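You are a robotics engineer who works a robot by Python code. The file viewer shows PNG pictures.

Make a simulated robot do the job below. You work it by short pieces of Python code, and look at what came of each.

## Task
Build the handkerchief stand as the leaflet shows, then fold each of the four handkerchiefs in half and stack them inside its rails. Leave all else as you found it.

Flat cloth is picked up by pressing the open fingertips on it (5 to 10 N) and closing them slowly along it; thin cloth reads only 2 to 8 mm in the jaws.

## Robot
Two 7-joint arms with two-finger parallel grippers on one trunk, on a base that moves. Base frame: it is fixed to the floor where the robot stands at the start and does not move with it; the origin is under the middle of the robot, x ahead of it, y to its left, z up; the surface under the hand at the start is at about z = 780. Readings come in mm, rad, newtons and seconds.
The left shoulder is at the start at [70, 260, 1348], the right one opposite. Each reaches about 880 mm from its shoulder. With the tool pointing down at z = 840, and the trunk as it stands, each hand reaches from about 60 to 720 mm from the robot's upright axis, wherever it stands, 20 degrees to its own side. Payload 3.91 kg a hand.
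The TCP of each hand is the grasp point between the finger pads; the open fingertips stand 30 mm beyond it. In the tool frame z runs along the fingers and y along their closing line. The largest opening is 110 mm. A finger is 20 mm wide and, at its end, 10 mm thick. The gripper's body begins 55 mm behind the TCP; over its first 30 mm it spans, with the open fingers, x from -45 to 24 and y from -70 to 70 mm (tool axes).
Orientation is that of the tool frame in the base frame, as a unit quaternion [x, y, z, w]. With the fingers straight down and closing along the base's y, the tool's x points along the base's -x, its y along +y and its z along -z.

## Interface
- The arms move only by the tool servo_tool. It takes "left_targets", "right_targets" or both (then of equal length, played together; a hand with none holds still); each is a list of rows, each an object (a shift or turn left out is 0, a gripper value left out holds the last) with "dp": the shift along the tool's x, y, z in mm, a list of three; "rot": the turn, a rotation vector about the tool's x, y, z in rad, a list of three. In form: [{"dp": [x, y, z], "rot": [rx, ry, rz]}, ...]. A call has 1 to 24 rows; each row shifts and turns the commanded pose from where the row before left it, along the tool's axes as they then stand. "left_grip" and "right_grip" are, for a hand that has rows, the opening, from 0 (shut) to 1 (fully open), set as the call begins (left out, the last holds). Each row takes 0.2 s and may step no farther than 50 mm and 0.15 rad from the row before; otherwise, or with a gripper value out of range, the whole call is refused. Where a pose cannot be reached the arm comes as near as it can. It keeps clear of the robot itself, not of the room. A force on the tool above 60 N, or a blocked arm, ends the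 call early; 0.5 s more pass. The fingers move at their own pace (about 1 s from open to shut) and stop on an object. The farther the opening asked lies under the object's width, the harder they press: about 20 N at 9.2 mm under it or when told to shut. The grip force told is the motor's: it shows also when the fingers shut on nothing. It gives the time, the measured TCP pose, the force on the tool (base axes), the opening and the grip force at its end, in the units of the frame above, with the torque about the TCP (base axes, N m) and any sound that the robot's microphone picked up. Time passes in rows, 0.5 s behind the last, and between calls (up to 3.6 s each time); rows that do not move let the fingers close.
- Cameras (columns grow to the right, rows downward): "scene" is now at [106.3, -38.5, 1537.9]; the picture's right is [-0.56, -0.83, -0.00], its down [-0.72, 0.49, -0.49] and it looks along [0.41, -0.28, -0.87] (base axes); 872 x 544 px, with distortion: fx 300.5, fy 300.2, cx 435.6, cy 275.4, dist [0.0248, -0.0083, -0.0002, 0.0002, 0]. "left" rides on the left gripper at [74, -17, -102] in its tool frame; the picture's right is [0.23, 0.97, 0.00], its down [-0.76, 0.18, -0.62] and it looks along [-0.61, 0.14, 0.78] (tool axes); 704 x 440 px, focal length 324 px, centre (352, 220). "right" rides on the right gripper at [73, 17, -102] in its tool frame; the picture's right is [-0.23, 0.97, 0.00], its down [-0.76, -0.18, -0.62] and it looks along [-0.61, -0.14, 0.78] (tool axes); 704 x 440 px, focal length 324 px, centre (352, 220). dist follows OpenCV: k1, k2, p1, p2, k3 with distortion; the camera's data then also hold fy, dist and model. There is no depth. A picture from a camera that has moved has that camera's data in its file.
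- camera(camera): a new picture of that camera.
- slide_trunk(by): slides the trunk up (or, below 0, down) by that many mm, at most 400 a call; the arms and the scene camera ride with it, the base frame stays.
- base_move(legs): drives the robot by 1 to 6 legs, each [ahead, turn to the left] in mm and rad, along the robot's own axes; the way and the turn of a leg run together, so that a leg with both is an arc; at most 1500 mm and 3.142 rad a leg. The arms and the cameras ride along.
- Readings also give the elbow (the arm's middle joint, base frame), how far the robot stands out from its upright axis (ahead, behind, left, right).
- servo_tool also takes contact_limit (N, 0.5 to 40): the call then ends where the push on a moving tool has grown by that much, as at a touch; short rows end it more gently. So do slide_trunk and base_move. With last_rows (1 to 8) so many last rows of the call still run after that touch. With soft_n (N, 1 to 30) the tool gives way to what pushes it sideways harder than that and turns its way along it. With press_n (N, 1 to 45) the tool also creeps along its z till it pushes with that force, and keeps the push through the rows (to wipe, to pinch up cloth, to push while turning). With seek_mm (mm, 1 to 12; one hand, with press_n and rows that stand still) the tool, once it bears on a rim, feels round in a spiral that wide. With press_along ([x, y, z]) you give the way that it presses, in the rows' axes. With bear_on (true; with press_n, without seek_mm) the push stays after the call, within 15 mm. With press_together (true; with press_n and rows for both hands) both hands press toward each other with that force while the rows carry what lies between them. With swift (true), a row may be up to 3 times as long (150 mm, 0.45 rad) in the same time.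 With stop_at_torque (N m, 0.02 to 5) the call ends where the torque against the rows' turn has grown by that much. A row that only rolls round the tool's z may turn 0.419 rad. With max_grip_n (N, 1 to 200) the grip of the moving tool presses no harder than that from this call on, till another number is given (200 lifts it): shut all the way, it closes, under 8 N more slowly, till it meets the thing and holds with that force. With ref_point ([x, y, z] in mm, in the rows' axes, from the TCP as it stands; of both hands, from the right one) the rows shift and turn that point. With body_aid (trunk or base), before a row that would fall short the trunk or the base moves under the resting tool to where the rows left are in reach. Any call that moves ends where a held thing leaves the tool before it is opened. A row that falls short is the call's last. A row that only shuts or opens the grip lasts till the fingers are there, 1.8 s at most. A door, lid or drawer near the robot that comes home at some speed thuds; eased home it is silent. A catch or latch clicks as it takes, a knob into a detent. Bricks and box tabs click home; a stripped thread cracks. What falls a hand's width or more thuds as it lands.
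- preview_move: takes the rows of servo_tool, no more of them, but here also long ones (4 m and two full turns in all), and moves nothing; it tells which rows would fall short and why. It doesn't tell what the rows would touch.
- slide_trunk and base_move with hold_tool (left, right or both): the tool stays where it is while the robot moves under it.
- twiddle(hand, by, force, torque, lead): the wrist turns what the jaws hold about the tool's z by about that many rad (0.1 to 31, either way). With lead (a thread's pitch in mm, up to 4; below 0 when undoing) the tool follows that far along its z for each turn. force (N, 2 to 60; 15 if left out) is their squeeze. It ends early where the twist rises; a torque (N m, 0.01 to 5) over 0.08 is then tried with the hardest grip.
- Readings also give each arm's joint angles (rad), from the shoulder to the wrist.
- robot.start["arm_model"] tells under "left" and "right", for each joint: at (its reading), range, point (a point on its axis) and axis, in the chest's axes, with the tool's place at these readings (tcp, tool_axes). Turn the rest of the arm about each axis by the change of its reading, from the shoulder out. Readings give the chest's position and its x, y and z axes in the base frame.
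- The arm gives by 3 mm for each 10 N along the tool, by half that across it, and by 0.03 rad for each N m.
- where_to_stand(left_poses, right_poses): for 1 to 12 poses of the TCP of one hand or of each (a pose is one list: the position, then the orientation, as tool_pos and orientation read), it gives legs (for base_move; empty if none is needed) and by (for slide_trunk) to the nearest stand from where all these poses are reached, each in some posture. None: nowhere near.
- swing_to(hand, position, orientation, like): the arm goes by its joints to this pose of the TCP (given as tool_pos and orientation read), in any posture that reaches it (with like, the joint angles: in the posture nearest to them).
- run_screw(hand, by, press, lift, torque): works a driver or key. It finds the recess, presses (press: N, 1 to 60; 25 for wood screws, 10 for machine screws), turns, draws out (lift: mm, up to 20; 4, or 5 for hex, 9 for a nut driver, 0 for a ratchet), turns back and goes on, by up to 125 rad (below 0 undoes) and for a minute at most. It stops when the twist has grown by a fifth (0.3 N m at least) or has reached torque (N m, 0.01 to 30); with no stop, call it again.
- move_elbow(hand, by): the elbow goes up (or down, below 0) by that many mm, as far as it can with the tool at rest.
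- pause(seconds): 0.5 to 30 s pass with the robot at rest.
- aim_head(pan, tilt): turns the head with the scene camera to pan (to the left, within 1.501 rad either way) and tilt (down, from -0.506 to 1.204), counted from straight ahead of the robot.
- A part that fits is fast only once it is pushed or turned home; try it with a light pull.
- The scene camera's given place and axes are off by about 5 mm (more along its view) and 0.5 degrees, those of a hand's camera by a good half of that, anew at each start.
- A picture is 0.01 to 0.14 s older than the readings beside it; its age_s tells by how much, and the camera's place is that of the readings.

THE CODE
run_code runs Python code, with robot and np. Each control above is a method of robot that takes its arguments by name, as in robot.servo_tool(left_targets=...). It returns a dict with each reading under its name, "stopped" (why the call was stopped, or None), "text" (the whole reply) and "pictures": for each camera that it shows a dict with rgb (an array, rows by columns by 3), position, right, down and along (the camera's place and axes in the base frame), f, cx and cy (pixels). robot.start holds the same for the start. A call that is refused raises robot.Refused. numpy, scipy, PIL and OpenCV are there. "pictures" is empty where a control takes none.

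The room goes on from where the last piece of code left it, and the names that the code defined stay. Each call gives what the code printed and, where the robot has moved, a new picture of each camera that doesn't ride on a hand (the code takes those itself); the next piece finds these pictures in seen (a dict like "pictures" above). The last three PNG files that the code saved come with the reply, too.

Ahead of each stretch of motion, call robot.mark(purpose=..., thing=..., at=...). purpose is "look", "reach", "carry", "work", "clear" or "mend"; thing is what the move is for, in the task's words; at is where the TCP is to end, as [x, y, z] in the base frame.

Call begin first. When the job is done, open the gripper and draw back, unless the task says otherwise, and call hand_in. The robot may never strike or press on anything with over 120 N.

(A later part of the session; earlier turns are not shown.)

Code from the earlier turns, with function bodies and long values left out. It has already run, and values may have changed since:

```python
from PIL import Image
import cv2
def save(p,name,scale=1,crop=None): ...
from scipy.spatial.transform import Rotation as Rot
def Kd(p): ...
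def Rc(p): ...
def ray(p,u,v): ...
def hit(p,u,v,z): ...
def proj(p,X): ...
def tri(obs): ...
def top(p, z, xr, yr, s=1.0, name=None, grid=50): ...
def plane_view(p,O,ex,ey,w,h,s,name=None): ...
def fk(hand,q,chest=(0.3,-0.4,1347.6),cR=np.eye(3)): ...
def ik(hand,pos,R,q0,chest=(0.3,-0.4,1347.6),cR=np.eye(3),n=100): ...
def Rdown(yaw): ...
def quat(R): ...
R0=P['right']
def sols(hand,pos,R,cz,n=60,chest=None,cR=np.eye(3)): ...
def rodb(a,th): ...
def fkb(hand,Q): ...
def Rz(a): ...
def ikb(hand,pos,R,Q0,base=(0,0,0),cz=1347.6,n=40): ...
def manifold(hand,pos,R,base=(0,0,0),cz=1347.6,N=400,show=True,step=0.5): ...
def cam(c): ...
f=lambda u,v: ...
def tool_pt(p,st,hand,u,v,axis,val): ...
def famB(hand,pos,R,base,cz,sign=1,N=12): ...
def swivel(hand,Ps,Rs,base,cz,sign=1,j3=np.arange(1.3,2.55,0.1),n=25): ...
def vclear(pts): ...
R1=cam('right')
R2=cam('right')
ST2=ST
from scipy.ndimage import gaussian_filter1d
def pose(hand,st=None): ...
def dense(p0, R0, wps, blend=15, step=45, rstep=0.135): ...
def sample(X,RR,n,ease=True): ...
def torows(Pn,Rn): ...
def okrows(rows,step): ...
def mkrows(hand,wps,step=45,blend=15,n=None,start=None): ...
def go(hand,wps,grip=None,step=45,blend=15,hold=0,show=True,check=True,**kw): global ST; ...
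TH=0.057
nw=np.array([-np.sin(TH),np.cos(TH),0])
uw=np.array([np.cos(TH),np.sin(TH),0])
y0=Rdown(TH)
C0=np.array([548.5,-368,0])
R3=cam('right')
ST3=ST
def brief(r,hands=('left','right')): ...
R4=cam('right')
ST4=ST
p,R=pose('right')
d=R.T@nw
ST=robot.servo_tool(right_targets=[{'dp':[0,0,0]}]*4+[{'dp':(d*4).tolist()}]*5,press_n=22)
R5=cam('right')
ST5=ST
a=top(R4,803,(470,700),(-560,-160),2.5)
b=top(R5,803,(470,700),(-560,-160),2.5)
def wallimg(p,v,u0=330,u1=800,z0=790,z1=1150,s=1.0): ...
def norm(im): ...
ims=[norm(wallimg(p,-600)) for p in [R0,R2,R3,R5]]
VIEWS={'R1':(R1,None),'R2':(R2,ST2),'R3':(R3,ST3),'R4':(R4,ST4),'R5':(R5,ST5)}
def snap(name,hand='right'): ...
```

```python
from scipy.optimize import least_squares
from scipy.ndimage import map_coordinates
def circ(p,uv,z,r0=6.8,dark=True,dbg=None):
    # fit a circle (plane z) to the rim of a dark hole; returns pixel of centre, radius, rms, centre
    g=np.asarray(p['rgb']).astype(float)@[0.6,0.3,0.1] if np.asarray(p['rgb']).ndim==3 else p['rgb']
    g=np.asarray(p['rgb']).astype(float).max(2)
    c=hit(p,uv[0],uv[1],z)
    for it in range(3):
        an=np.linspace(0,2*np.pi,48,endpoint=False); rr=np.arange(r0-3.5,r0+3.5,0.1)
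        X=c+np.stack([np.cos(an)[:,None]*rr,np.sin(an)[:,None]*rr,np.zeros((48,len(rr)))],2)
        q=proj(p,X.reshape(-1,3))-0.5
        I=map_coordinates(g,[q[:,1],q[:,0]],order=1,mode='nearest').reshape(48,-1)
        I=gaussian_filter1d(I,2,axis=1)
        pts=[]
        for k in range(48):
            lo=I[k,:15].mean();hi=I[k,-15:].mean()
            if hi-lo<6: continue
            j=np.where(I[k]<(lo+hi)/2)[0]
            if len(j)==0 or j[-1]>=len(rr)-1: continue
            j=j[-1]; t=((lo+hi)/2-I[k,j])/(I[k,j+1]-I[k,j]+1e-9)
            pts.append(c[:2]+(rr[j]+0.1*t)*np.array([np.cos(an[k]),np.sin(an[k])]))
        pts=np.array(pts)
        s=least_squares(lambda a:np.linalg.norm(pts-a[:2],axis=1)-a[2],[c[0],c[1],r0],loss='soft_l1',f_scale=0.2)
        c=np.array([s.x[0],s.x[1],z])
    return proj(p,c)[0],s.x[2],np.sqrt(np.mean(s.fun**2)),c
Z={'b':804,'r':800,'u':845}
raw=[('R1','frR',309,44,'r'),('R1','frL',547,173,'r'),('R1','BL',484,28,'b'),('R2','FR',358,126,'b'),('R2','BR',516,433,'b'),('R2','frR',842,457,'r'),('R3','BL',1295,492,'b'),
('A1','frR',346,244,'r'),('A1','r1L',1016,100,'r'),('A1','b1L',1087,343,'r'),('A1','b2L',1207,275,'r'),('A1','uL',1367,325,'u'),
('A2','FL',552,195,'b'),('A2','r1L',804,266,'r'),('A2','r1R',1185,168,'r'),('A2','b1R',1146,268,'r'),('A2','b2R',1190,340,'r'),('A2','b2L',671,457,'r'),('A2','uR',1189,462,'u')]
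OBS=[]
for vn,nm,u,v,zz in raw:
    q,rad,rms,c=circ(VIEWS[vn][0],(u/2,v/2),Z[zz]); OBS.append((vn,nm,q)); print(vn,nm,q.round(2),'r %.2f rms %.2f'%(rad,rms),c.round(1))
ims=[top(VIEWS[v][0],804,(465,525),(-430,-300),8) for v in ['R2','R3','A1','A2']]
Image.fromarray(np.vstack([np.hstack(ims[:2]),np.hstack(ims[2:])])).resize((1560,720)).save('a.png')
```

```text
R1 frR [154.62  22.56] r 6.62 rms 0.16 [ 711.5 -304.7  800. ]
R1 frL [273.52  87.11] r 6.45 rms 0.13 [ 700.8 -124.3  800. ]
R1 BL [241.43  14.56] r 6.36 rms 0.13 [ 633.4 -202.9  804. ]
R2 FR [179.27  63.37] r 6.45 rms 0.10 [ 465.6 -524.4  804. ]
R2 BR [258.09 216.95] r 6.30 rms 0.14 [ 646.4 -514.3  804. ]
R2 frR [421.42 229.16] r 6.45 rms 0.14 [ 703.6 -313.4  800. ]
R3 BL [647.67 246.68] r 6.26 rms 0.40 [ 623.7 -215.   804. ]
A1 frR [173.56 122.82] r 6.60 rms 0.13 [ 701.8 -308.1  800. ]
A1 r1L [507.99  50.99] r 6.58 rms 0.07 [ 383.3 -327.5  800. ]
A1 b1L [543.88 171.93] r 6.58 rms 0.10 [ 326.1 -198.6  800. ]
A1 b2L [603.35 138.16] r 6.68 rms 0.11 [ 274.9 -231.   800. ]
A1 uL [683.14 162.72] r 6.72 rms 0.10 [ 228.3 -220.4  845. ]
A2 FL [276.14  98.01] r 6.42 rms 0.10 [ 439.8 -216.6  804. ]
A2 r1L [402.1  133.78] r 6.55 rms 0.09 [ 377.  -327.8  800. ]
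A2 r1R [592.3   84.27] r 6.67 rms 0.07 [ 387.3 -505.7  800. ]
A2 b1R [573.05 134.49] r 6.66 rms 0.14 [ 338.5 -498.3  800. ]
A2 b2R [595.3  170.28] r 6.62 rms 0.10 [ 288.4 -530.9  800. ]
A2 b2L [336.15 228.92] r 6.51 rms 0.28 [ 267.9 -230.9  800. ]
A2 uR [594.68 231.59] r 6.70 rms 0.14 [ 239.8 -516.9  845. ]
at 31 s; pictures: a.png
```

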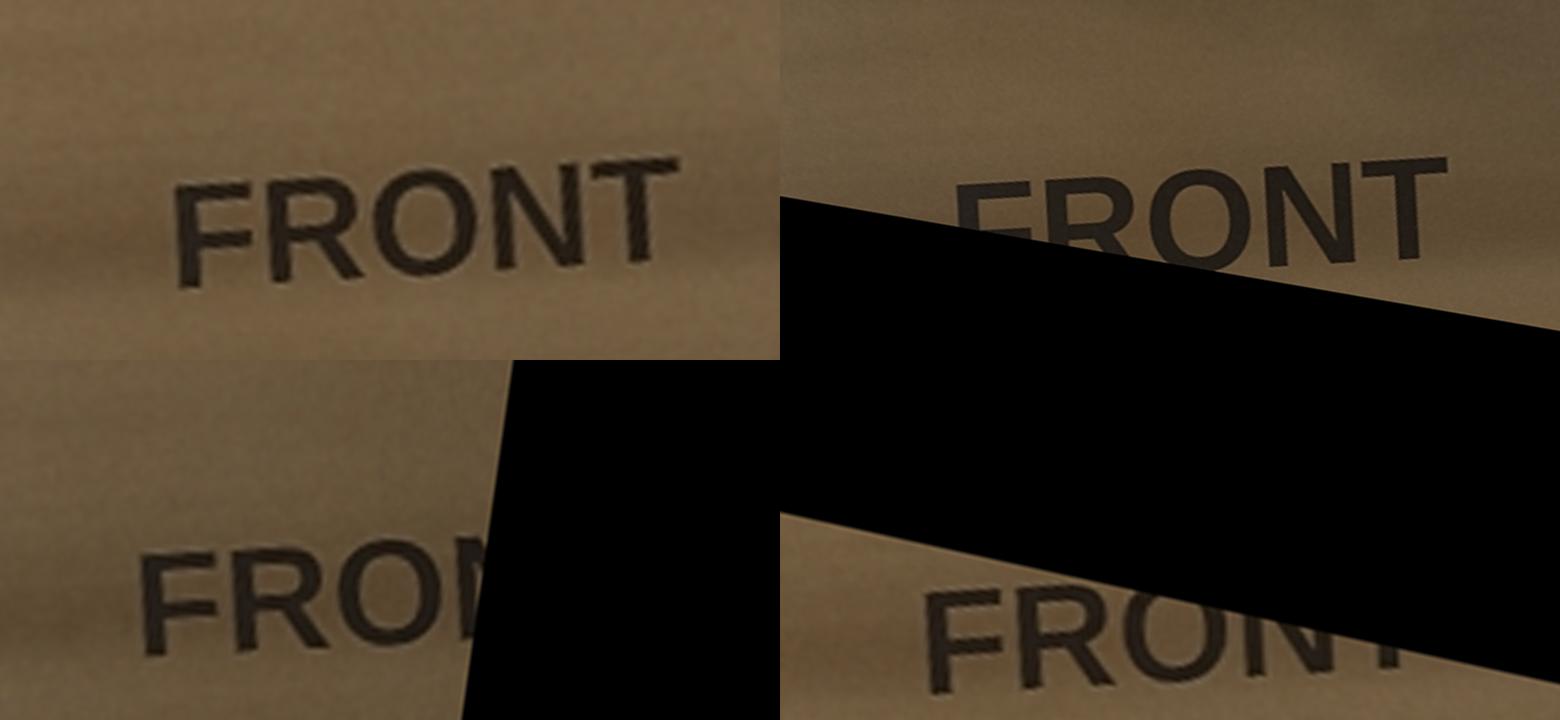

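```python
# tie points from the printed word
s_=8; xr=(460,530); yr=(-440,-290)
def g8(v): return top(VIEWS[v][0],804,xr,yr,s_).astype(np.float32).mean(2)
ref=g8('R2')
def w(r,c): return np.array([xr[1]-r/s_,yr[1]-c/s_,804])
ties={'tF':((492,-334),['A1','A2'],(10,8)),'tR':((490,-352),['A1','A2'],(10,9)),'tT':((496,-403),['R3','R4','R5'],(10,8)),'tN':((494,-387),['R3','R4','R5'],(10,8))}
TIE=[]
for nm,((x,y),vs,(hx,hy)) in ties.items():
    r0=int((xr[1]-x)*s_);c0=int((yr[1]-y)*s_)
    T=ref[r0-hx*s_:r0+hx*s_+1,c0-hy*s_:c0+hy*s_+1]
    TIE.append(('R2',nm,proj(VIEWS['R2'][0],w(r0,c0))[0]))
    for v in vs:
        I=g8(v); m=12*s_
        sub=I[r0-hx*s_-m:r0+hx*s_+1+m,c0-hy*s_-m:c0+hy*s_+1+m]
        M=cv2.matchTemplate(sub,T,cv2.TM_CCOEFF_NORMED); i,j=np.unravel_index(M.argmax(),M.shape)
        print(nm,v,M.max().round(2),(i-m)/s_,(j-m)/s_)
        if M.max()>0.8: TIE.append((v,nm,proj(VIEWS[v][0],w(r0+i-m,c0+j-m))[0]+0.0))
TIE=[(v,n,q+0.5) for v,n,q in TIE]   # remap samples at pixel centres
# camera in tool frame (nominal)
Rs_=[];ts_=[]
for v,(p,st) in VIEWS.items():
    if st is None: continue
    pt,Rt=pose('right',st); Rs_.append(Rt.T@Rc(p).T); ts_.append(Rt.T@(p['position']-pt))
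RCT={'right':Rot.from_matrix(Rs_).mean().as_matrix()}; TCT={'right':np.mean(ts_,0)}; print(RCT,TCT)
save(R2,'a.png',10,(440,110,520,190)); save(R2,'b.png',10,(200,160,280,240))
```

```text
tF A1 0.99 1.5 -5.75
tF A2 0.72 8.0 -5.125
tR A1 0.99 1.5 -5.875
tR A2 0.46 8.0 -5.0
tT R3 0.96 -0.125 -1.625
tT R4 0.96 -0.25 -1.75
tT R5 0.96 -0.375 -2.25
tN R3 0.96 -0.25 -1.25
tN R4 0.96 -0.25 -1.375
tN R5 0.96 -0.375 -1.875
{'right': array([[-0.22754686, -0.76147461, -0.60694221],
       [ 0.973767  , -0.17761603, -0.14223351],
       [ 0.00050454, -0.62338509,  0.78191482]])} {'right': array([  73.89461408,   17.26590237, -101.76547363])}
at 31 s; pictures: a.png, b.png
```

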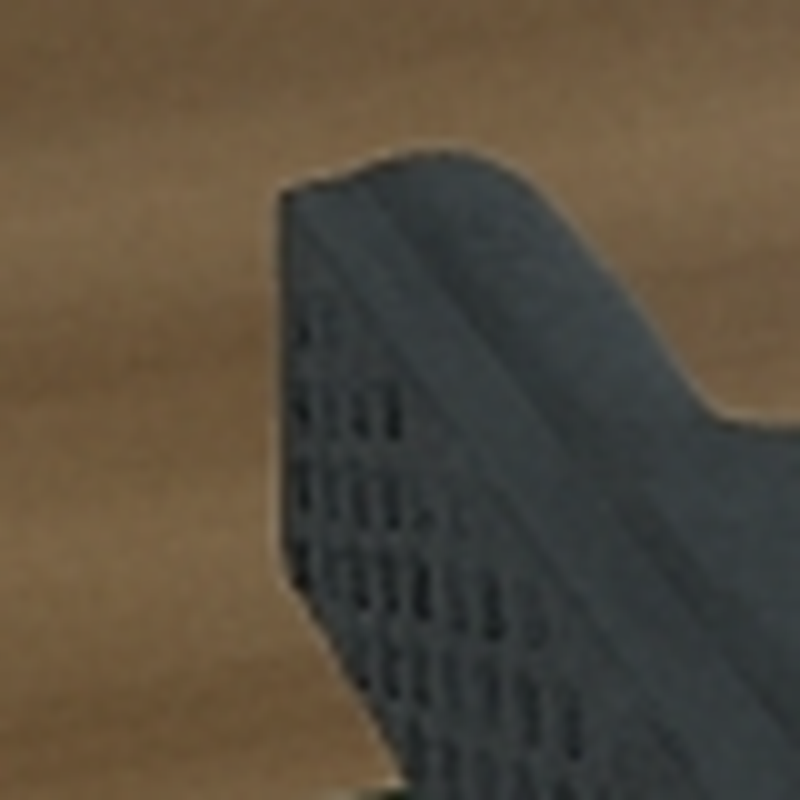

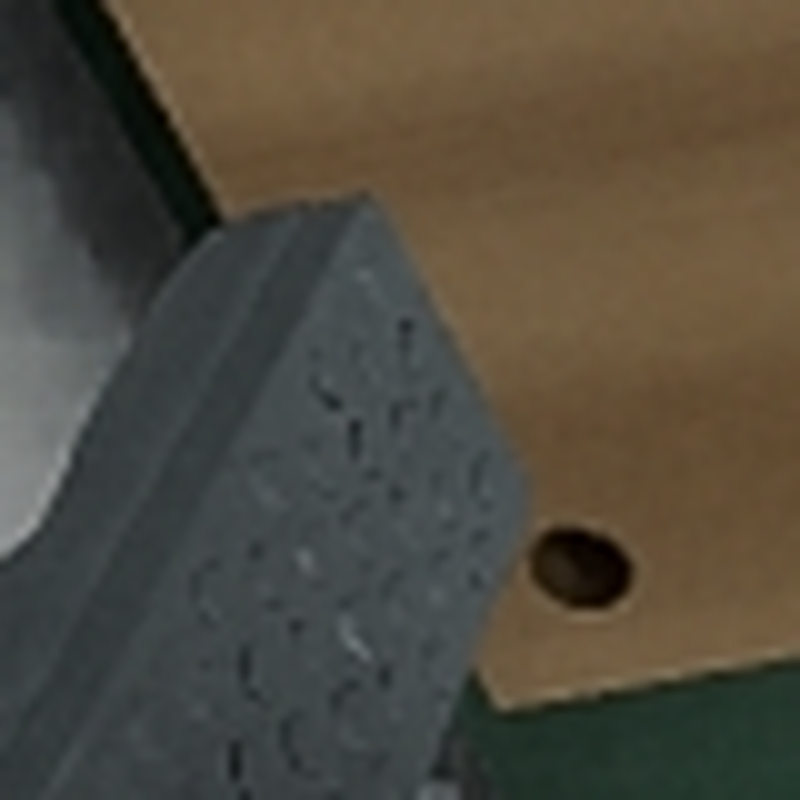

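```python
for nm,(x,y),hx,hy in [('tF2',(489,-334),8,7)]:
    r0=int((xr[1]-x)*s_);c0=int((yr[1]-y)*s_)
    T=ref[r0-hx*s_:r0+hx*s_+1,c0-hy*s_:c0+hy*s_+1]
    TIE.append(('R2',nm,proj(VIEWS['R2'][0],w(r0,c0))[0]+0.5))
    for v in ['A1','A2']:
        I=g8(v); m=12*s_
        sub=I[r0-hx*s_-m:r0+hx*s_+1+m,c0-hy*s_-m:c0+hy*s_+1+m]
        M=cv2.matchTemplate(sub,T,cv2.TM_CCOEFF_NORMED); i,j=np.unravel_index(M.argmax(),M.shape)
        print(nm,v,M.max().round(2),(i-m)/s_,(j-m)/s_)
        TIE.append((v,nm,proj(VIEWS[v][0],w(r0+i-m,c0+j-m))[0]+0.5))
def corr(p,cal):
    R=Rc(p); q=dict(p); q['position']=np.array(p['position'])+R.T@cal[:3]
    R2_=Rot.from_rotvec(cal[3:6]).as_matrix().T@R
    q['right'],q['down'],q['along']=R2_; q['f']=p['f']*(1+cal[6]); return q
TIPS={'right':[((1,1),(467.8,129.0)),((-1,1),(468.0,166.6)),((1,-1),(237.1,179.0)),((-1,-1),(253.4,209.3))]}
def toolcam(hand): 
    R=RCT[hand].T; return {'position':TCT[hand],'right':R[0],'down':R[1],'along':R[2],'f':323.5,'cx':352.,'cy':220.}
GROUP=lambda n: 'b' if n in('FL','FR','BL','BR') or n[0]=='t' else 'u' if n[0]=='u' else 'r' if n[:2] in('fr','r1') else 'w' if n[:2] in ('b1','b2') else n
def bundle(obs,extra=None,fsig=0.002,verbose=True):
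    names=sorted({o[1] for o in obs}); views=sorted({o[0] for o in obs}); groups=sorted({GROUP(n) for n in names})
    z0={'b':804,'u':845,'r':800,'w':800}
    x0=np.r_[np.zeros(7),[z0.get(g,850) for g in groups],np.concatenate([hit(VIEWS[[o for o in obs if o[1]==n][0][0]][0],*[o for o in obs if o[1]==n][0][2],z0.get(GROUP(n),850))[:2] for n in names]),np.zeros(6*len(views)),[9.7,55,30]]
    ng=len(groups);nn=len(names)
    def unpack(x):
        zs=dict(zip(groups,x[7:7+ng])); pts={n:np.r_[x[7+ng+2*i:9+ng+2*i],zs[GROUP(n)]] for i,n in enumerate(names)}
        dv=x[7+ng+2*nn:-3].reshape(-1,6); return zs,pts,dv
    def res(x):
        zs,pts,dv=unpack(x); r=[]
        cs={v:corr(VIEWS[v][0],x[:7]+np.r_[dv[i],0]) for i,v in enumerate(views)}
        for v,n,q in obs: r+=list((proj(cs[v],pts[n])[0]-q)/0.25)
        tc=corr(toolcam('right'),x[:7])
        for (a,b),q in TIPS['right']: r+=list((proj(tc,[a*x[-3],b*x[-2],x[-1]])[0]-q)/0.6)
        r+=[(x[-3]-10)/1,(x[-2]-55)/0.5,(x[-1]-30)/0.7,(zs['b']-804.3)/0.7,x[6]/fsig]
        r+=list(x[:3]/3)+list(x[3:6]/0.008)+list((dv[:,:3]/0.45).ravel())+list((dv[:,3:]/0.001).ravel())
        r+=[(zs[g]-z0[g])/30 for g in groups if g in z0]
        if extra: r+=list(extra(pts))
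        return np.array(r)
    s=least_squares(res,x0,loss='soft_l1',f_scale=2)
    zs,pts,dv=unpack(s.x)
    if verbose:
        print('cal',s.x[:7].round(4),'tips',s.x[-3:].round(1),'cost',s.cost,'z',zs)
        cov=np.linalg.inv(s.jac.T@s.jac); print('sd',np.sqrt(np.diag(cov))[:7+ng].round(4))
        for n in names: print(n,pts[n].round(1))
        print({v:dv[i].round(4).tolist() for i,v in enumerate(views)})
        print(np.abs(s.fun[:2*len(obs)]*0.25).max(), s.fun[2*len(obs):2*len(obs)+8].round(1))
    return s.x[:7],pts
CAL,PT=bundle(OBS+TIE)
for a,b in [('FL','FR'),('BL','BR'),('FL','BL'),('FR','BR'),('frL','frR'),('r1L','r1R'),('b1L','b1R'),('b2L','b2R'),('uL','uR')]:
    d=PT[b]-PT[a]; print(a,b,np.linalg.norm(d).round(2),np.arctan2(d[1],d[0]).round(4))
```

```text
tF2 A1 0.98 1.5 -5.75
tF2 A2 0.98 7.75 -5.0
cal [ 0.3652  1.0903 -8.0288  0.0052 -0.0004  0.004  -0.0001] tips [ 9.7 55.8 30.1] cost 7.480760737467795 z {'b': np.float64(804.1352892208048), 'r': np.float64(796.1309615114825), 'u': np.float64(844.9999999999396), 'w': np.float64(795.8229050458402)}
sd [ 0.3821  0.5124  0.8263  0.0022  0.0021  0.0016  0.0019  0.5936  1.045  30.      1.8697]
BL [ 627.1 -206.8  804.1]
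BR [ 644.3 -516.   804.1]
FL [ 444.1 -216.5  804.1]
FR [ 460.6 -526.   804.1]
b1L [ 319.4 -196.6  795.8]
b1R [ 337.2 -506.3  795.8]
b2L [ 266.  -229.7  795.8]
b2R [ 285.3 -539.8  795.8]
frL [ 696.8 -127.7  796.1]
frR [ 706.9 -311.3  796.1]
r1L [ 377.9 -330.   796.1]
r1R [ 387.7 -514.   796.1]
tF [ 488.7 -331.6  804.1]
tF2 [ 485.6 -331.6  804.1]
tN [ 490.6 -385.7  804.1]
tR [ 486.6 -349.9  804.1]
tT [ 492.6 -402.1  804.1]
uL [ 220.6 -220.1  845. ]
uR [ 238.  -522.7  845. ]
{'A1': [-0.3531, 0.0265, 0.0394, -0.0001, -0.0005, -0.0003], 'A2': [-0.2217, -0.0964, -0.0616, 0.0002, -0.0003, -0.0002], 'R1': [0.1741, -0.2167, -0.0374, 0.0006, 0.0004, 0.0005], 'R2': [-0.1455, 0.1599, 0.0745, -0.0003, -0.0003, -0.0001], 'R3': [-0.0521, 0.0188, -0.239, -0.0001, 0.0001, 0.0001], 'R4': [-0.1406, -0.0732, -0.0653, 0.0001, -0.0001, 0.0], 'R5': [0.0713, -0.1358, -0.0559, 0.0001, 0.0, 0.0001]}
0.12533952607279275 [-0.3  0.1  0.4 -0.1  0.6  0.   0.4  0.6]
FL FR 309.99 -1.5178
BL BR 309.71 -1.5152
FL BL 183.19 0.0528
FR BR 184.01 0.0543
frL frR 183.88 -1.5156
r1L r1R 184.33 -1.5175
b1L b1R 310.29 -1.5134
b2L b2R 310.72 -1.5086
uL uR 303.05 -1.5135
at 31 s; pictures: none, as the robot has not moved
```

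```python
def V(n): return corr(VIEWS[n][0],CAL)
TH=0.054; nw=np.array([-np.sin(TH),np.cos(TH),0]); uw=np.array([np.cos(TH),np.sin(TH),0])
def bright(p,name,scale,crop,gain=1.6):
    im=Image.fromarray(np.clip(np.asarray(p['rgb']).astype(float)*gain,0,255).astype(np.uint8)).crop(crop)
    im.resize((im.width*scale,im.height*scale),Image.LANCZOS).save(name)
bright(V('A1'),'a.png',6,(450,150,690,270)); bright(V('A2'),'b.png',6,(170,120,330,290))
for vn,nm,u,v,zz in raw: 
    q,rad,rms,c=circ(V(vn),(u/2,v/2),{'b':804.1,'r':796,'u':840}[zz]); print(vn,nm,'r %.2f'%rad,c.round(1))
print('table right edge v',[(hit(V('A2'),u/2,v/2,780)@nw).round(1) for u,v in [(1322,20),(1222,420)]],[(hit(V('R2'),u/2,v/2,780)@nw).round(1) for u,v in [(232,5),(440,365)]], 'FR v',PT['FR']@nw)
print('table far edge u',[(hit(V('A1'),u/2,v/2,780)@uw).round(1) for u,v in [(158,3),(300,222)]],'rail u',PT['frR']@uw,PT['frL']@uw, 'BL u',PT['BL']@uw)
```

```text
R1 frR r 6.73 [ 707.9 -311.7  796. ]
R1 frL r 6.55 [ 697.6 -127.9  796. ]
R1 BL r 6.43 [ 627.9 -207.   804.1]
R2 FR r 6.57 [ 460.3 -525.7  804.1]
R2 BR r 6.39 [ 644.  -515.7  804.1]
R2 frR r 6.63 [ 706.6 -311.   796. ]
R3 BL r 6.56 [ 626.9 -207.   804.1]
A1 frR r 6.79 [ 706.4 -311.3  796. ]
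A1 r1L r 6.81 [ 377.2 -329.9  796. ]
A1 b1L r 6.81 [ 318.8 -196.6  796. ]
A1 b2L r 6.92 [ 265.5 -229.7  796. ]
A1 uL r 7.02 [ 214.7 -216.6  840. ]
A2 FL r 6.54 [ 443.9 -216.7  804.1]
A2 r1L r 6.77 [ 377.6 -330.3  796. ]
A2 r1R r 6.90 [ 387.4 -514.5  796. ]
A2 b1R r 6.89 [ 337.  -506.6  796. ]
A2 b2R r 6.84 [ 285.1 -540.   796. ]
A2 b2L r 6.70 [ 265.9 -230.   796. ]
A2 uR r 6.98 [ 232.3 -527.   840. ]
table right edge v [np.float64(-592.0), np.float64(-596.3)] [np.float64(-590.3), np.float64(-587.2)] FR v -550.1171705818358
table far edge u [np.float64(721.7), np.float64(716.2)] rail u 689.1064585692698 688.888988254549 BL u 615.0052725099594
at 31 s; pictures: a.png, b.png
```

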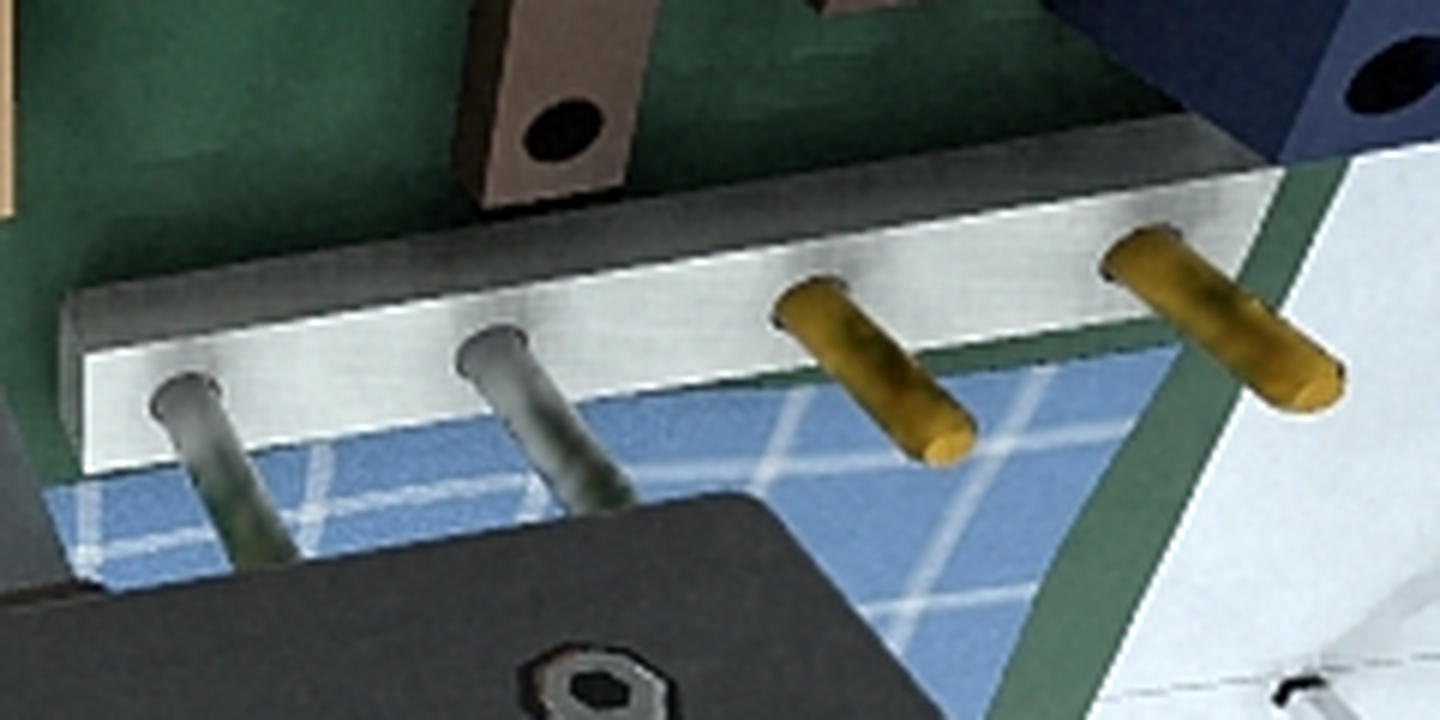

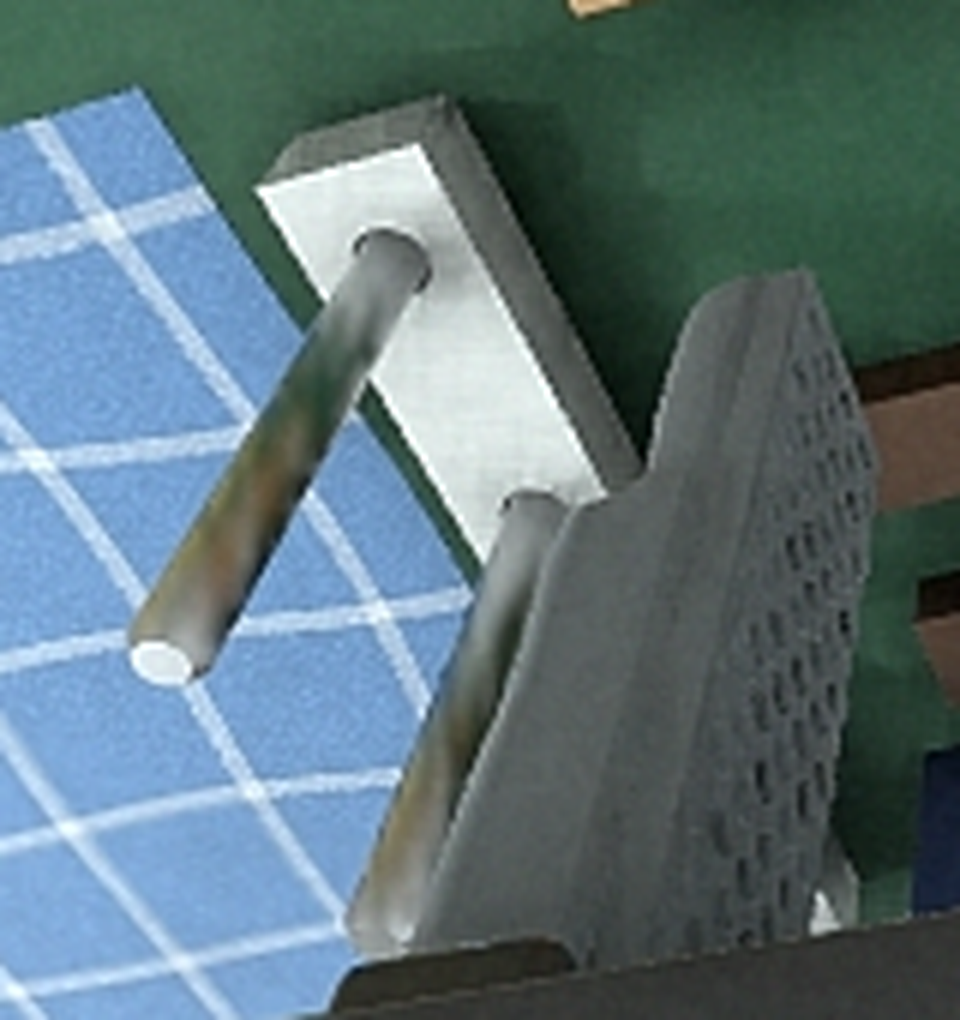

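```python
a1=lambda u,v:(V('A1'),450+u/6,150+v/6); a2=lambda u,v:(V('A2'),170+u/6,120+v/6)
print(tri([a1(85,355),a2(420,143)]),tri([a1(85,473),a2(255,188)]))
print('s2 hole',tri([a1(186,399),a2(392,258)]))
zh=tri([a1(85,355),a2(420,143)])[0][2]
HB={}
for nm,uv in {'s2':(186,399),'s1':(492,351),'b2':(811,304),'b1':(1143,255)}.items(): HB[nm]=hit(*a1(*uv),zh); print(nm,HB[nm].round(1))
def height(obs,xy):
    p,u,v=obs; r_=ray(p,u,v); o=p['position']; t=((xy[:2]-o[:2])@r_[:2])/(r_[:2]@r_[:2]); X=o+t*r_; return X
print('b2 top',height(a1(946,446),HB['b2']),'b1 top',height(a1(1313,390),HB['b1']),'s2 top',height(a2(162,663),HB['s2']))
p=V('A2'); print('steel dia',np.linalg.norm(hit(*a2(130,635),905)-hit(*a2(213,672),905)))
print('ledge', tri([(V('R1'),556/2,210/2),(corr(R0,CAL),596,187)]),tri([(V('R1'),519/2,257/2),(corr(R0,CAL),637,226)]))
for z in [875,880,885,890]:
    print(z,'ledge top front edge u',[(hit(V('A1'),u/2,v/2,z)@uw).round(1) for u,v in [(3,145),(362,585)]],[(hit(V('R1'),u/2,v/2,z)@uw).round(1) for u,v in [(5,20),(519,257)]])
bright(V('A1'),'a.png',4,(0,0,260,330)); bright(V('R1'),'b.png',4,(0,0,320,200))
```

```text
(array([ 407.32267534, -162.57600017,  803.60739206]), [array([-0.2, -0. ]), array([0. , 0.2])]) (array([ 404.38187166, -128.48305827,  800.31337811]), [array([-0.2, -0.1]), array([0. , 0.3])])
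s2 hole (array([ 385.75942887, -146.35980424,  800.92827773]), [array([-0.6, -0.2]), array([0.1, 0.7])])
s2 [ 386.  -148.2  803.6]
s1 [ 326.7 -151.7  803.6]
b2 [ 266.9 -154.4  803.6]
b1 [ 207.  -157.2  803.6]
b2 top [ 267.44090521 -153.88583806  847.44963424] b1 top [ 207.13346149 -156.96722136  846.46421333] s2 top [ 387.0399166  -147.29291935  915.84735804]
steel dia 12.071258062699867
ledge (array([ 733.25652234, -110.46170118,  767.54199957]), [array([-0.7,  0.4]), array([ 0.4, -0.7])]) (array([ 730.55794813, -116.98677473,  885.6514235 ]), [array([ 0., -0.]), array([-0.,  0.])])
875 ledge top front edge u [np.float64(738.0), np.float64(737.3)] [np.float64(739.8), np.float64(728.6)]
880 ledge top front edge u [np.float64(732.8), np.float64(732.1)] [np.float64(737.1), np.float64(726.0)]
885 ledge top front edge u [np.float64(727.6), np.float64(726.9)] [np.float64(734.5), np.float64(723.5)]
890 ledge top front edge u [np.float64(722.4), np.float64(721.7)] [np.float64(731.9), np.float64(721.0)]
at 31 s; pictures: a.png, b.png
```

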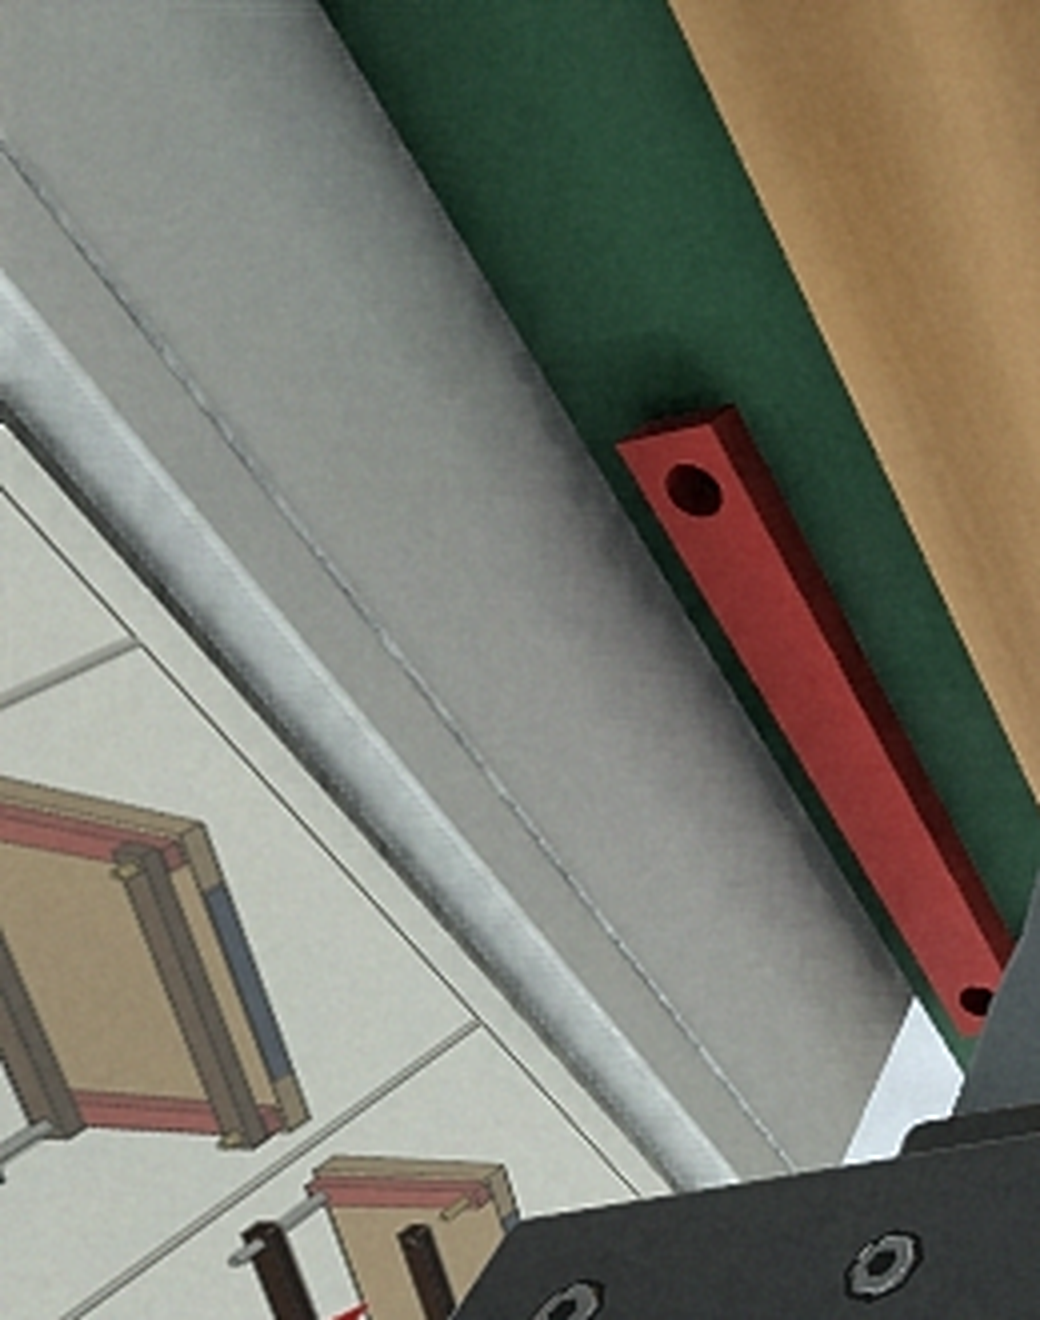

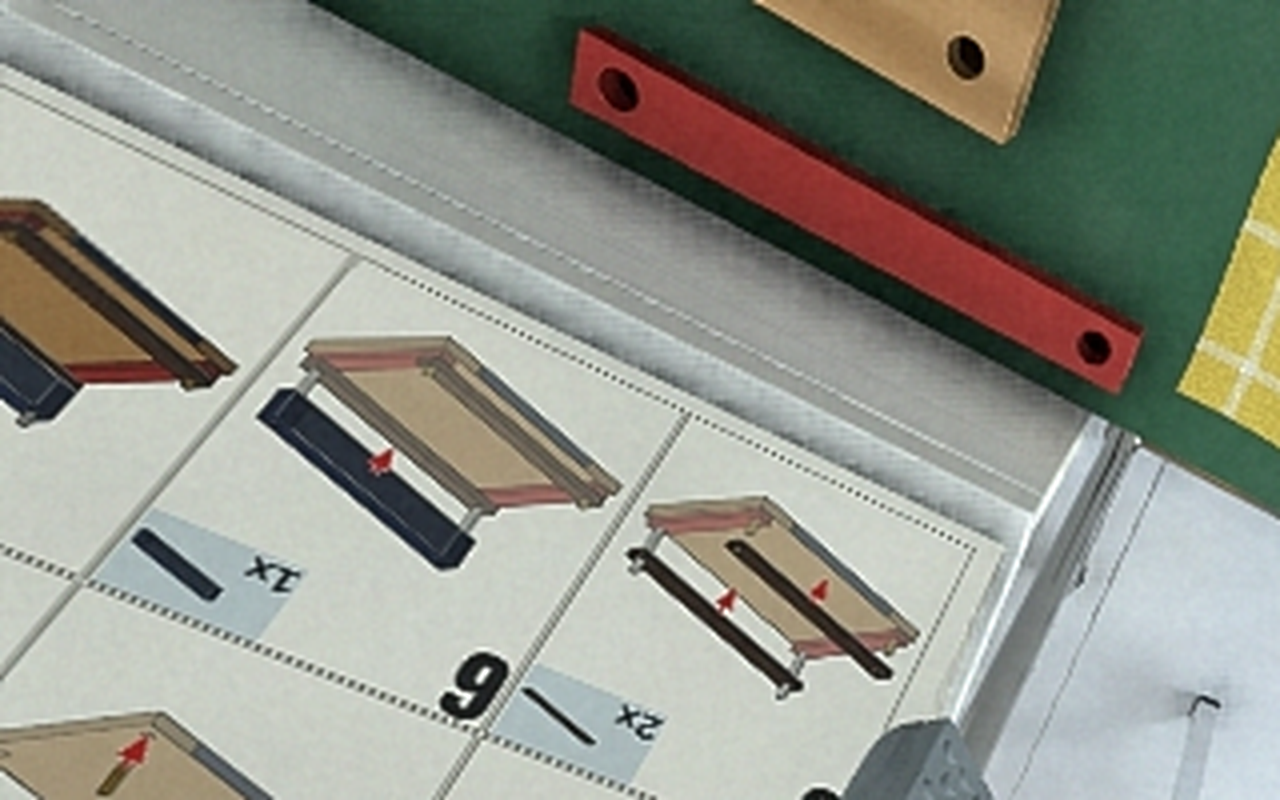

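```python
def lean(yaw,ax_u=0,ax_v=0):
    # ax_u>0: top of the tool leans to +v (left); ax_v>0: top leans to -u (toward the robot)
    return Rot.from_rotvec(-uw*ax_u).as_matrix()@Rot.from_rotvec(-nw*ax_v).as_matrix()@Rdown(yaw)
Y9=TH-np.pi/2
RL=lean(Y9,np.radians(12)); print(RL[:,2], lean(Y9,0,0.2)[:,2])
G=np.array([205.5,-155.6,833]); T1=G-17*RL[:,2]
Rm=lean(TH+np.pi+0.95,np.radians(7))
wps=[((300,-255,960),Rm),(T1+[0,-8,62],RL),(T1+[0,0,42],RL)]
rows=mkrows('right',wps); print(len(rows),robot.preview_move(right_targets=rows)['text'])
go('right',wps,grip=0.3)
p=snap('P1'); save(p,'r.png',2)
```

```text
[ 0.01122178 -0.20760863 -0.9781476 ] [ 0.19837974  0.01072293 -0.98006658]
13 every row is in reach
t=34.2 stop=None base=[-65.4, 4.3, 0.804] cz=1417.7
 right: p=[205.5, -150.6, 891.5] yaw=-1.517 z=[ 0.015 -0.204 -0.979] F=[-0.3, -0.1, 0.1] T=[0.02, -0.04, 0.02] w=33.0 g=0.0
     q=[0.833, 0.456, -2.416, 2.304, -1.306, -1.073, -0.358] el=[446.0, -58.0, 1166.0]
 stops so far: 1, the hardest at 78 N
at 34 s; pictures: scene, r.png
```

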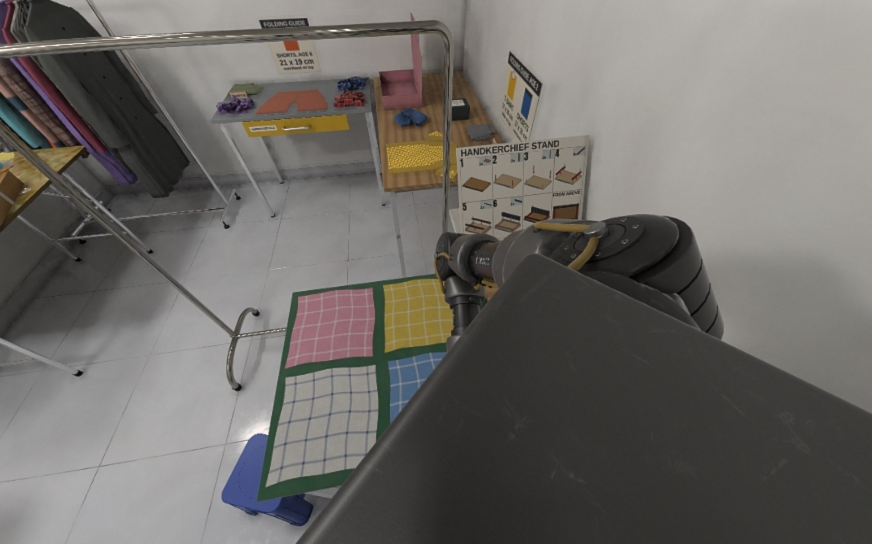

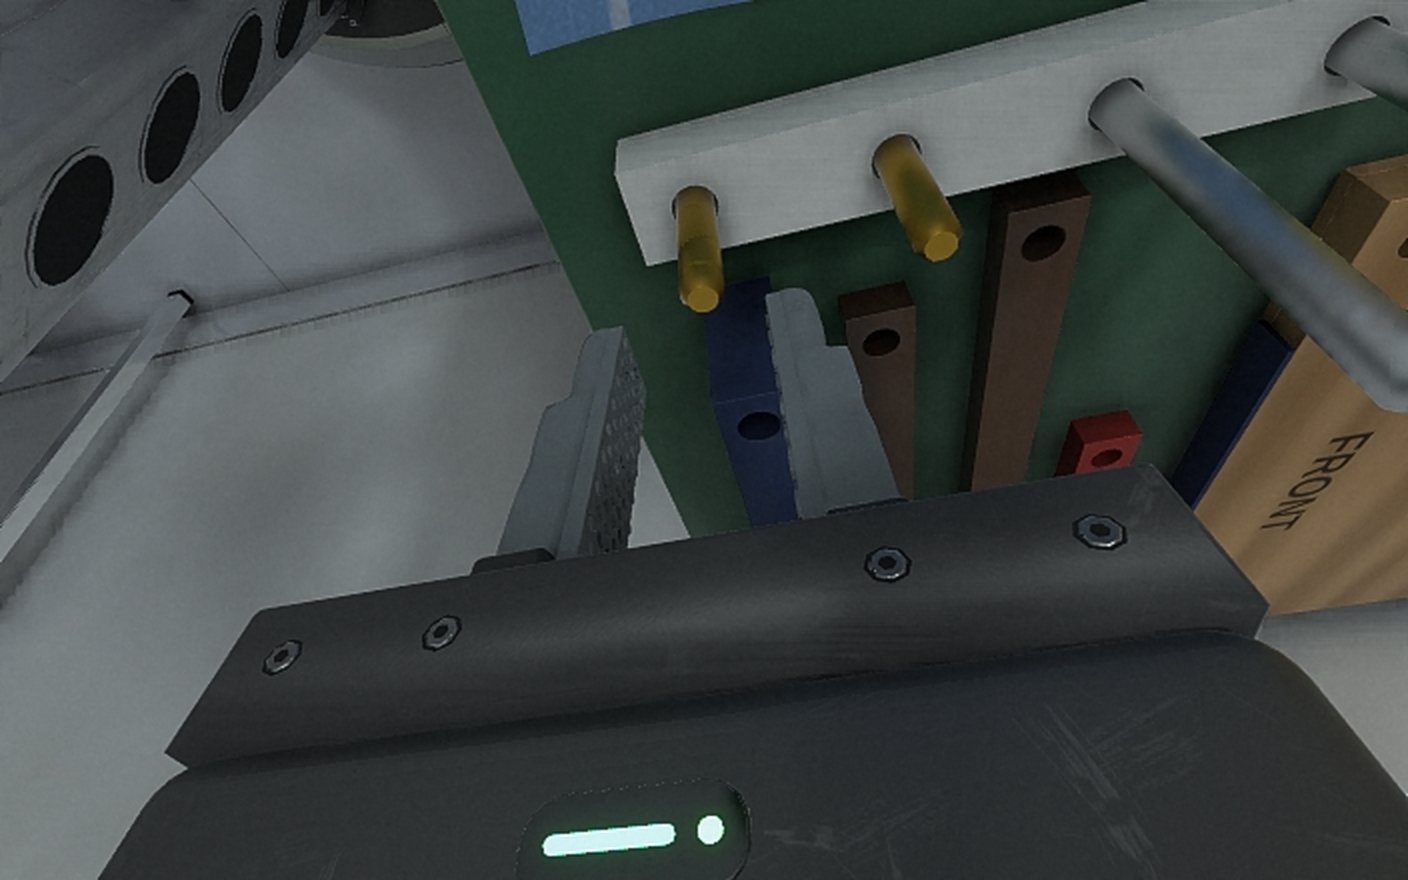

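```python
p=V('P1')
bright(p,'a.png',5,(0,90,300,230),1.7); bright(p,'b.png',5,(290,10,590,170),1.4)
for u,v in [(200,312),(545,232),(30,355)]: X=hit(p,u/2,v/2,0); print('floor line',X.round(),(X@nw).round())
for z in [60,80,100,120]: print(z,[(hit(p,u/2,v/2,z)@nw).round() for u,v in [(165,356),(558,262)]])
p1=lambda u,v:(p,u/2,v/2)
print('b1 top',tri([p1(703,296),a1(1313,390)]),'b2 top',tri([p1(940,245),a1(946,446)]))
print('b1 hole',tri([p1(695,205),a1(1143,255)]),'b2 hole',tri([p1(896,157),a1(811,304)]),'s1 hole',tri([p1(1116,104),a1(492,351)]),'s2',tri([p1(1357,46),a1(186,399),a2(392,258)]))
```

```text
floor line [-756. -637.    0.] -595.0
floor line [ -96. -609.    0.] -603.0
floor line [-1129.  -659.     0.] -597.0
60 [np.float64(-628.0), np.float64(-627.0)]
80 [np.float64(-616.0), np.float64(-615.0)]
100 [np.float64(-604.0), np.float64(-602.0)]
120 [np.float64(-592.0), np.float64(-590.0)]
b1 top (array([ 206.36772056, -155.69533585,  845.14119818]), [array([-0.7,  0.8]), array([-0.7,  0.1])]) b2 top (array([ 266.44048629, -152.23418195,  845.88879143]), [array([-0.7,  0.6]), array([-0.4,  0.2])])
b1 hole (array([ 206.06892949, -155.26482369,  801.51028916]), [array([-1.1,  1.3]), array([-1.1,  0.3])]) b2 hole (array([ 266.1012548 , -152.20044322,  801.4727748 ]), [array([-1.3,  1.3]), array([-0.9,  0.4])]) s1 hole (array([ 326.16025908, -149.07687981,  801.42561759]), [array([-2. ,  1.5]), array([-0.8,  0.6])]) s2 (array([ 386.28337868, -146.08045081,  801.35435521]), [array([-3.,  2.]), array([-0.9,  0.3]), array([-0.5,  0.5])])
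at 34 s; pictures: a.png, b.png
```

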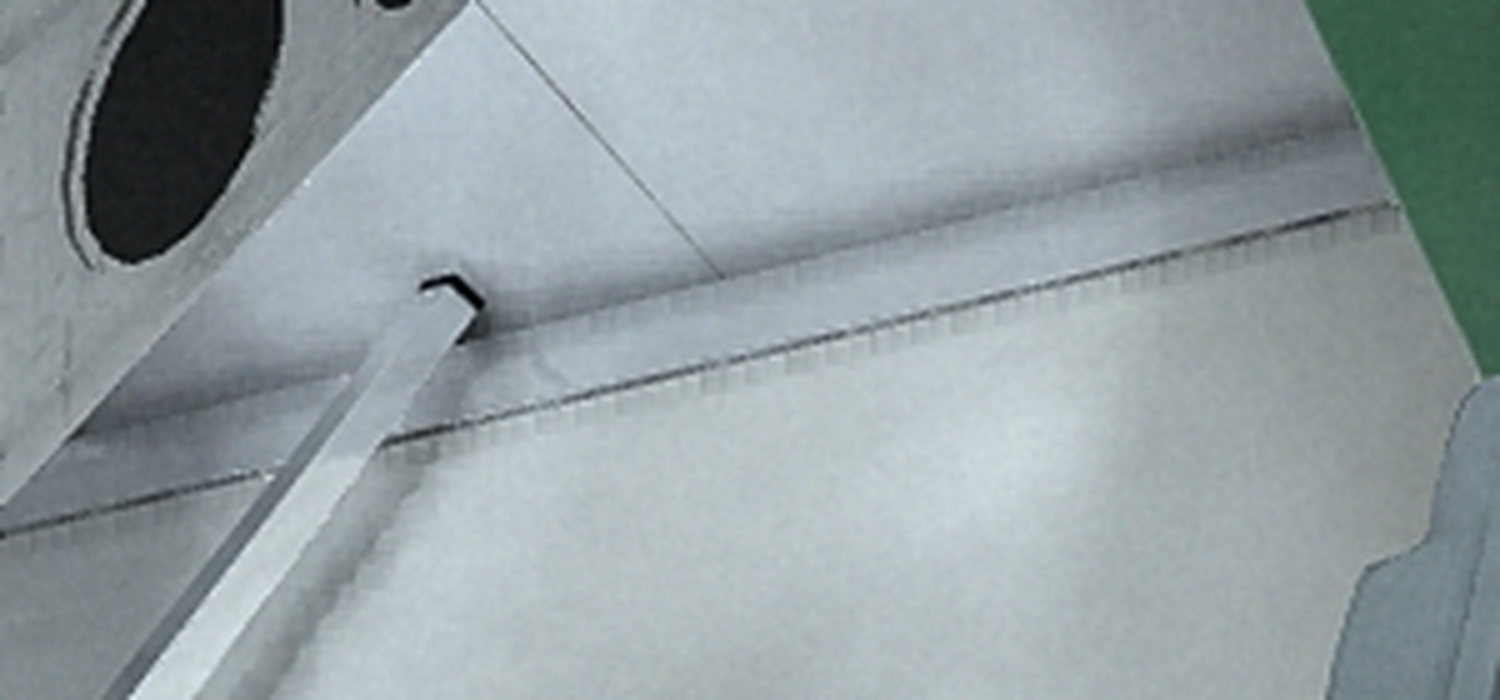

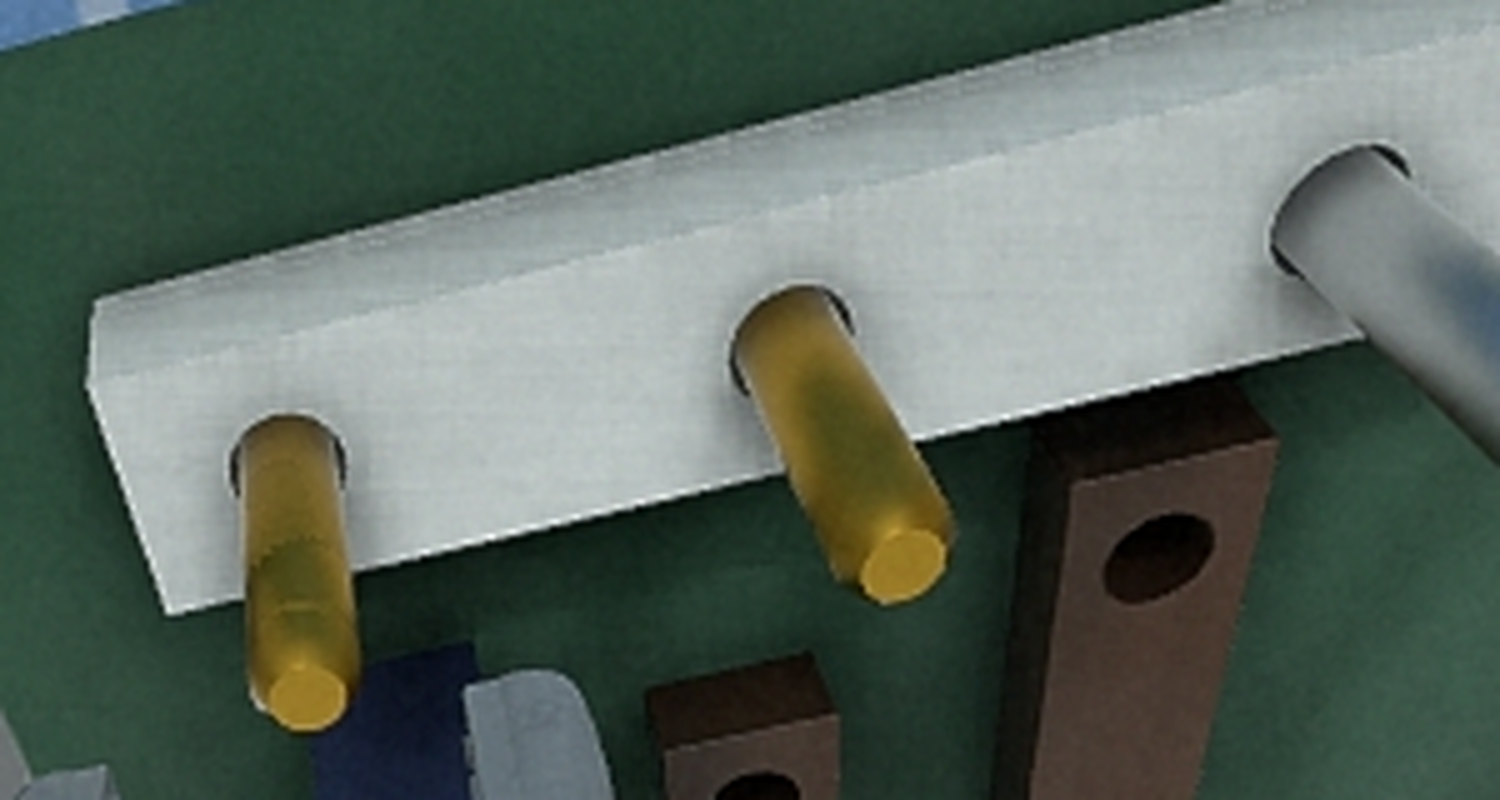

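```python
for u,v in [(75,438),(345,375),(500,333),(725,277),(1140,175),(1355,122)]: X=hit(p,u/5,90+v/5,0); print('floor line',X.round(),(X@nw).round(1))
for z in [70,80,100]: print(z,[(hit(p,u/5,90+v/5,z)@nw).round(1) for u,v in [(2,535),(390,443),(1395,206)]])
for nm,(u,v) in {'b1':(308,697),'b2':(903,565)}.items(): print(nm,hit(p,290+u/5,10+v/5,845.5).round(1))
for nm,(u,v) in {'b1':(288,467),'b2':(792,340),'s1':(1341,212)}.items(): print(nm,hit(p,290+u/5,10+v/5,801.5).round(1))
PIN={'b1':np.array([206.6,-155.5]),'b2':np.array([266.6,-152.3]),'s1':np.array([326.5,-149.2]),'s2':np.array([386.4,-146.0])}
T1=np.r_[PIN['b1'],833]-17*RL[:,2]
robot.mark(purpose="reach",thing="first brass pin",at=T1.tolist())
go('right',[(T1,RL)],step=15)
def grip(hand,val,n=1,**kw):
    global ST
    ST=robot.servo_tool(**{hand+'_targets':[{'dp':[0,0,0]}]*n,hand+'_grip':val},**kw); brief(ST,[hand]); return ST
print('err',pose('right')[0]-T1)
```

```text
floor line [-1129.  -660.     0.] -597.8
floor line [-893. -649.    0.] -600.2
floor line [-758. -639.   -0.] -597.2
floor line [-574. -628.    0.] -596.6
floor line [-255. -611.    0.] -596.5
floor line [ -99. -603.    0.] -596.3
70 [np.float64(-620.5), np.float64(-620.5), np.float64(-621.4)]
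80 [np.float64(-614.4), np.float64(-614.4), np.float64(-615.3)]
100 [np.float64(-602.1), np.float64(-602.2), np.float64(-603.1)]
b1 [ 206.7 -155.9  845.5]
b2 [ 267.2 -152.6  845.5]
b1 [ 206.8 -155.2  801.5]
b2 [ 267.  -151.3  801.5]
s1 [ 327.2 -148.6  801.5]
t=35.4 stop=None base=[-65.4, 4.3, 0.804] cz=1416.9
 right: p=[206.8, -152.3, 849.3] yaw=-1.514 z=[ 0.01  -0.207 -0.978] F=[-0.2, 0.1, -0.1] T=[-0.01, -0.03, 0.01] w=33.0 g=0.1
     q=[0.684, 0.651, -2.187, 2.14, -1.105, -1.072, -0.873] el=[451.0, -141.0, 1160.0]
 stops so far: 1, the hardest at 78 N
err [ 0.39077019 -0.3293467  -0.32850921]
at 35 s; pictures: scene
```

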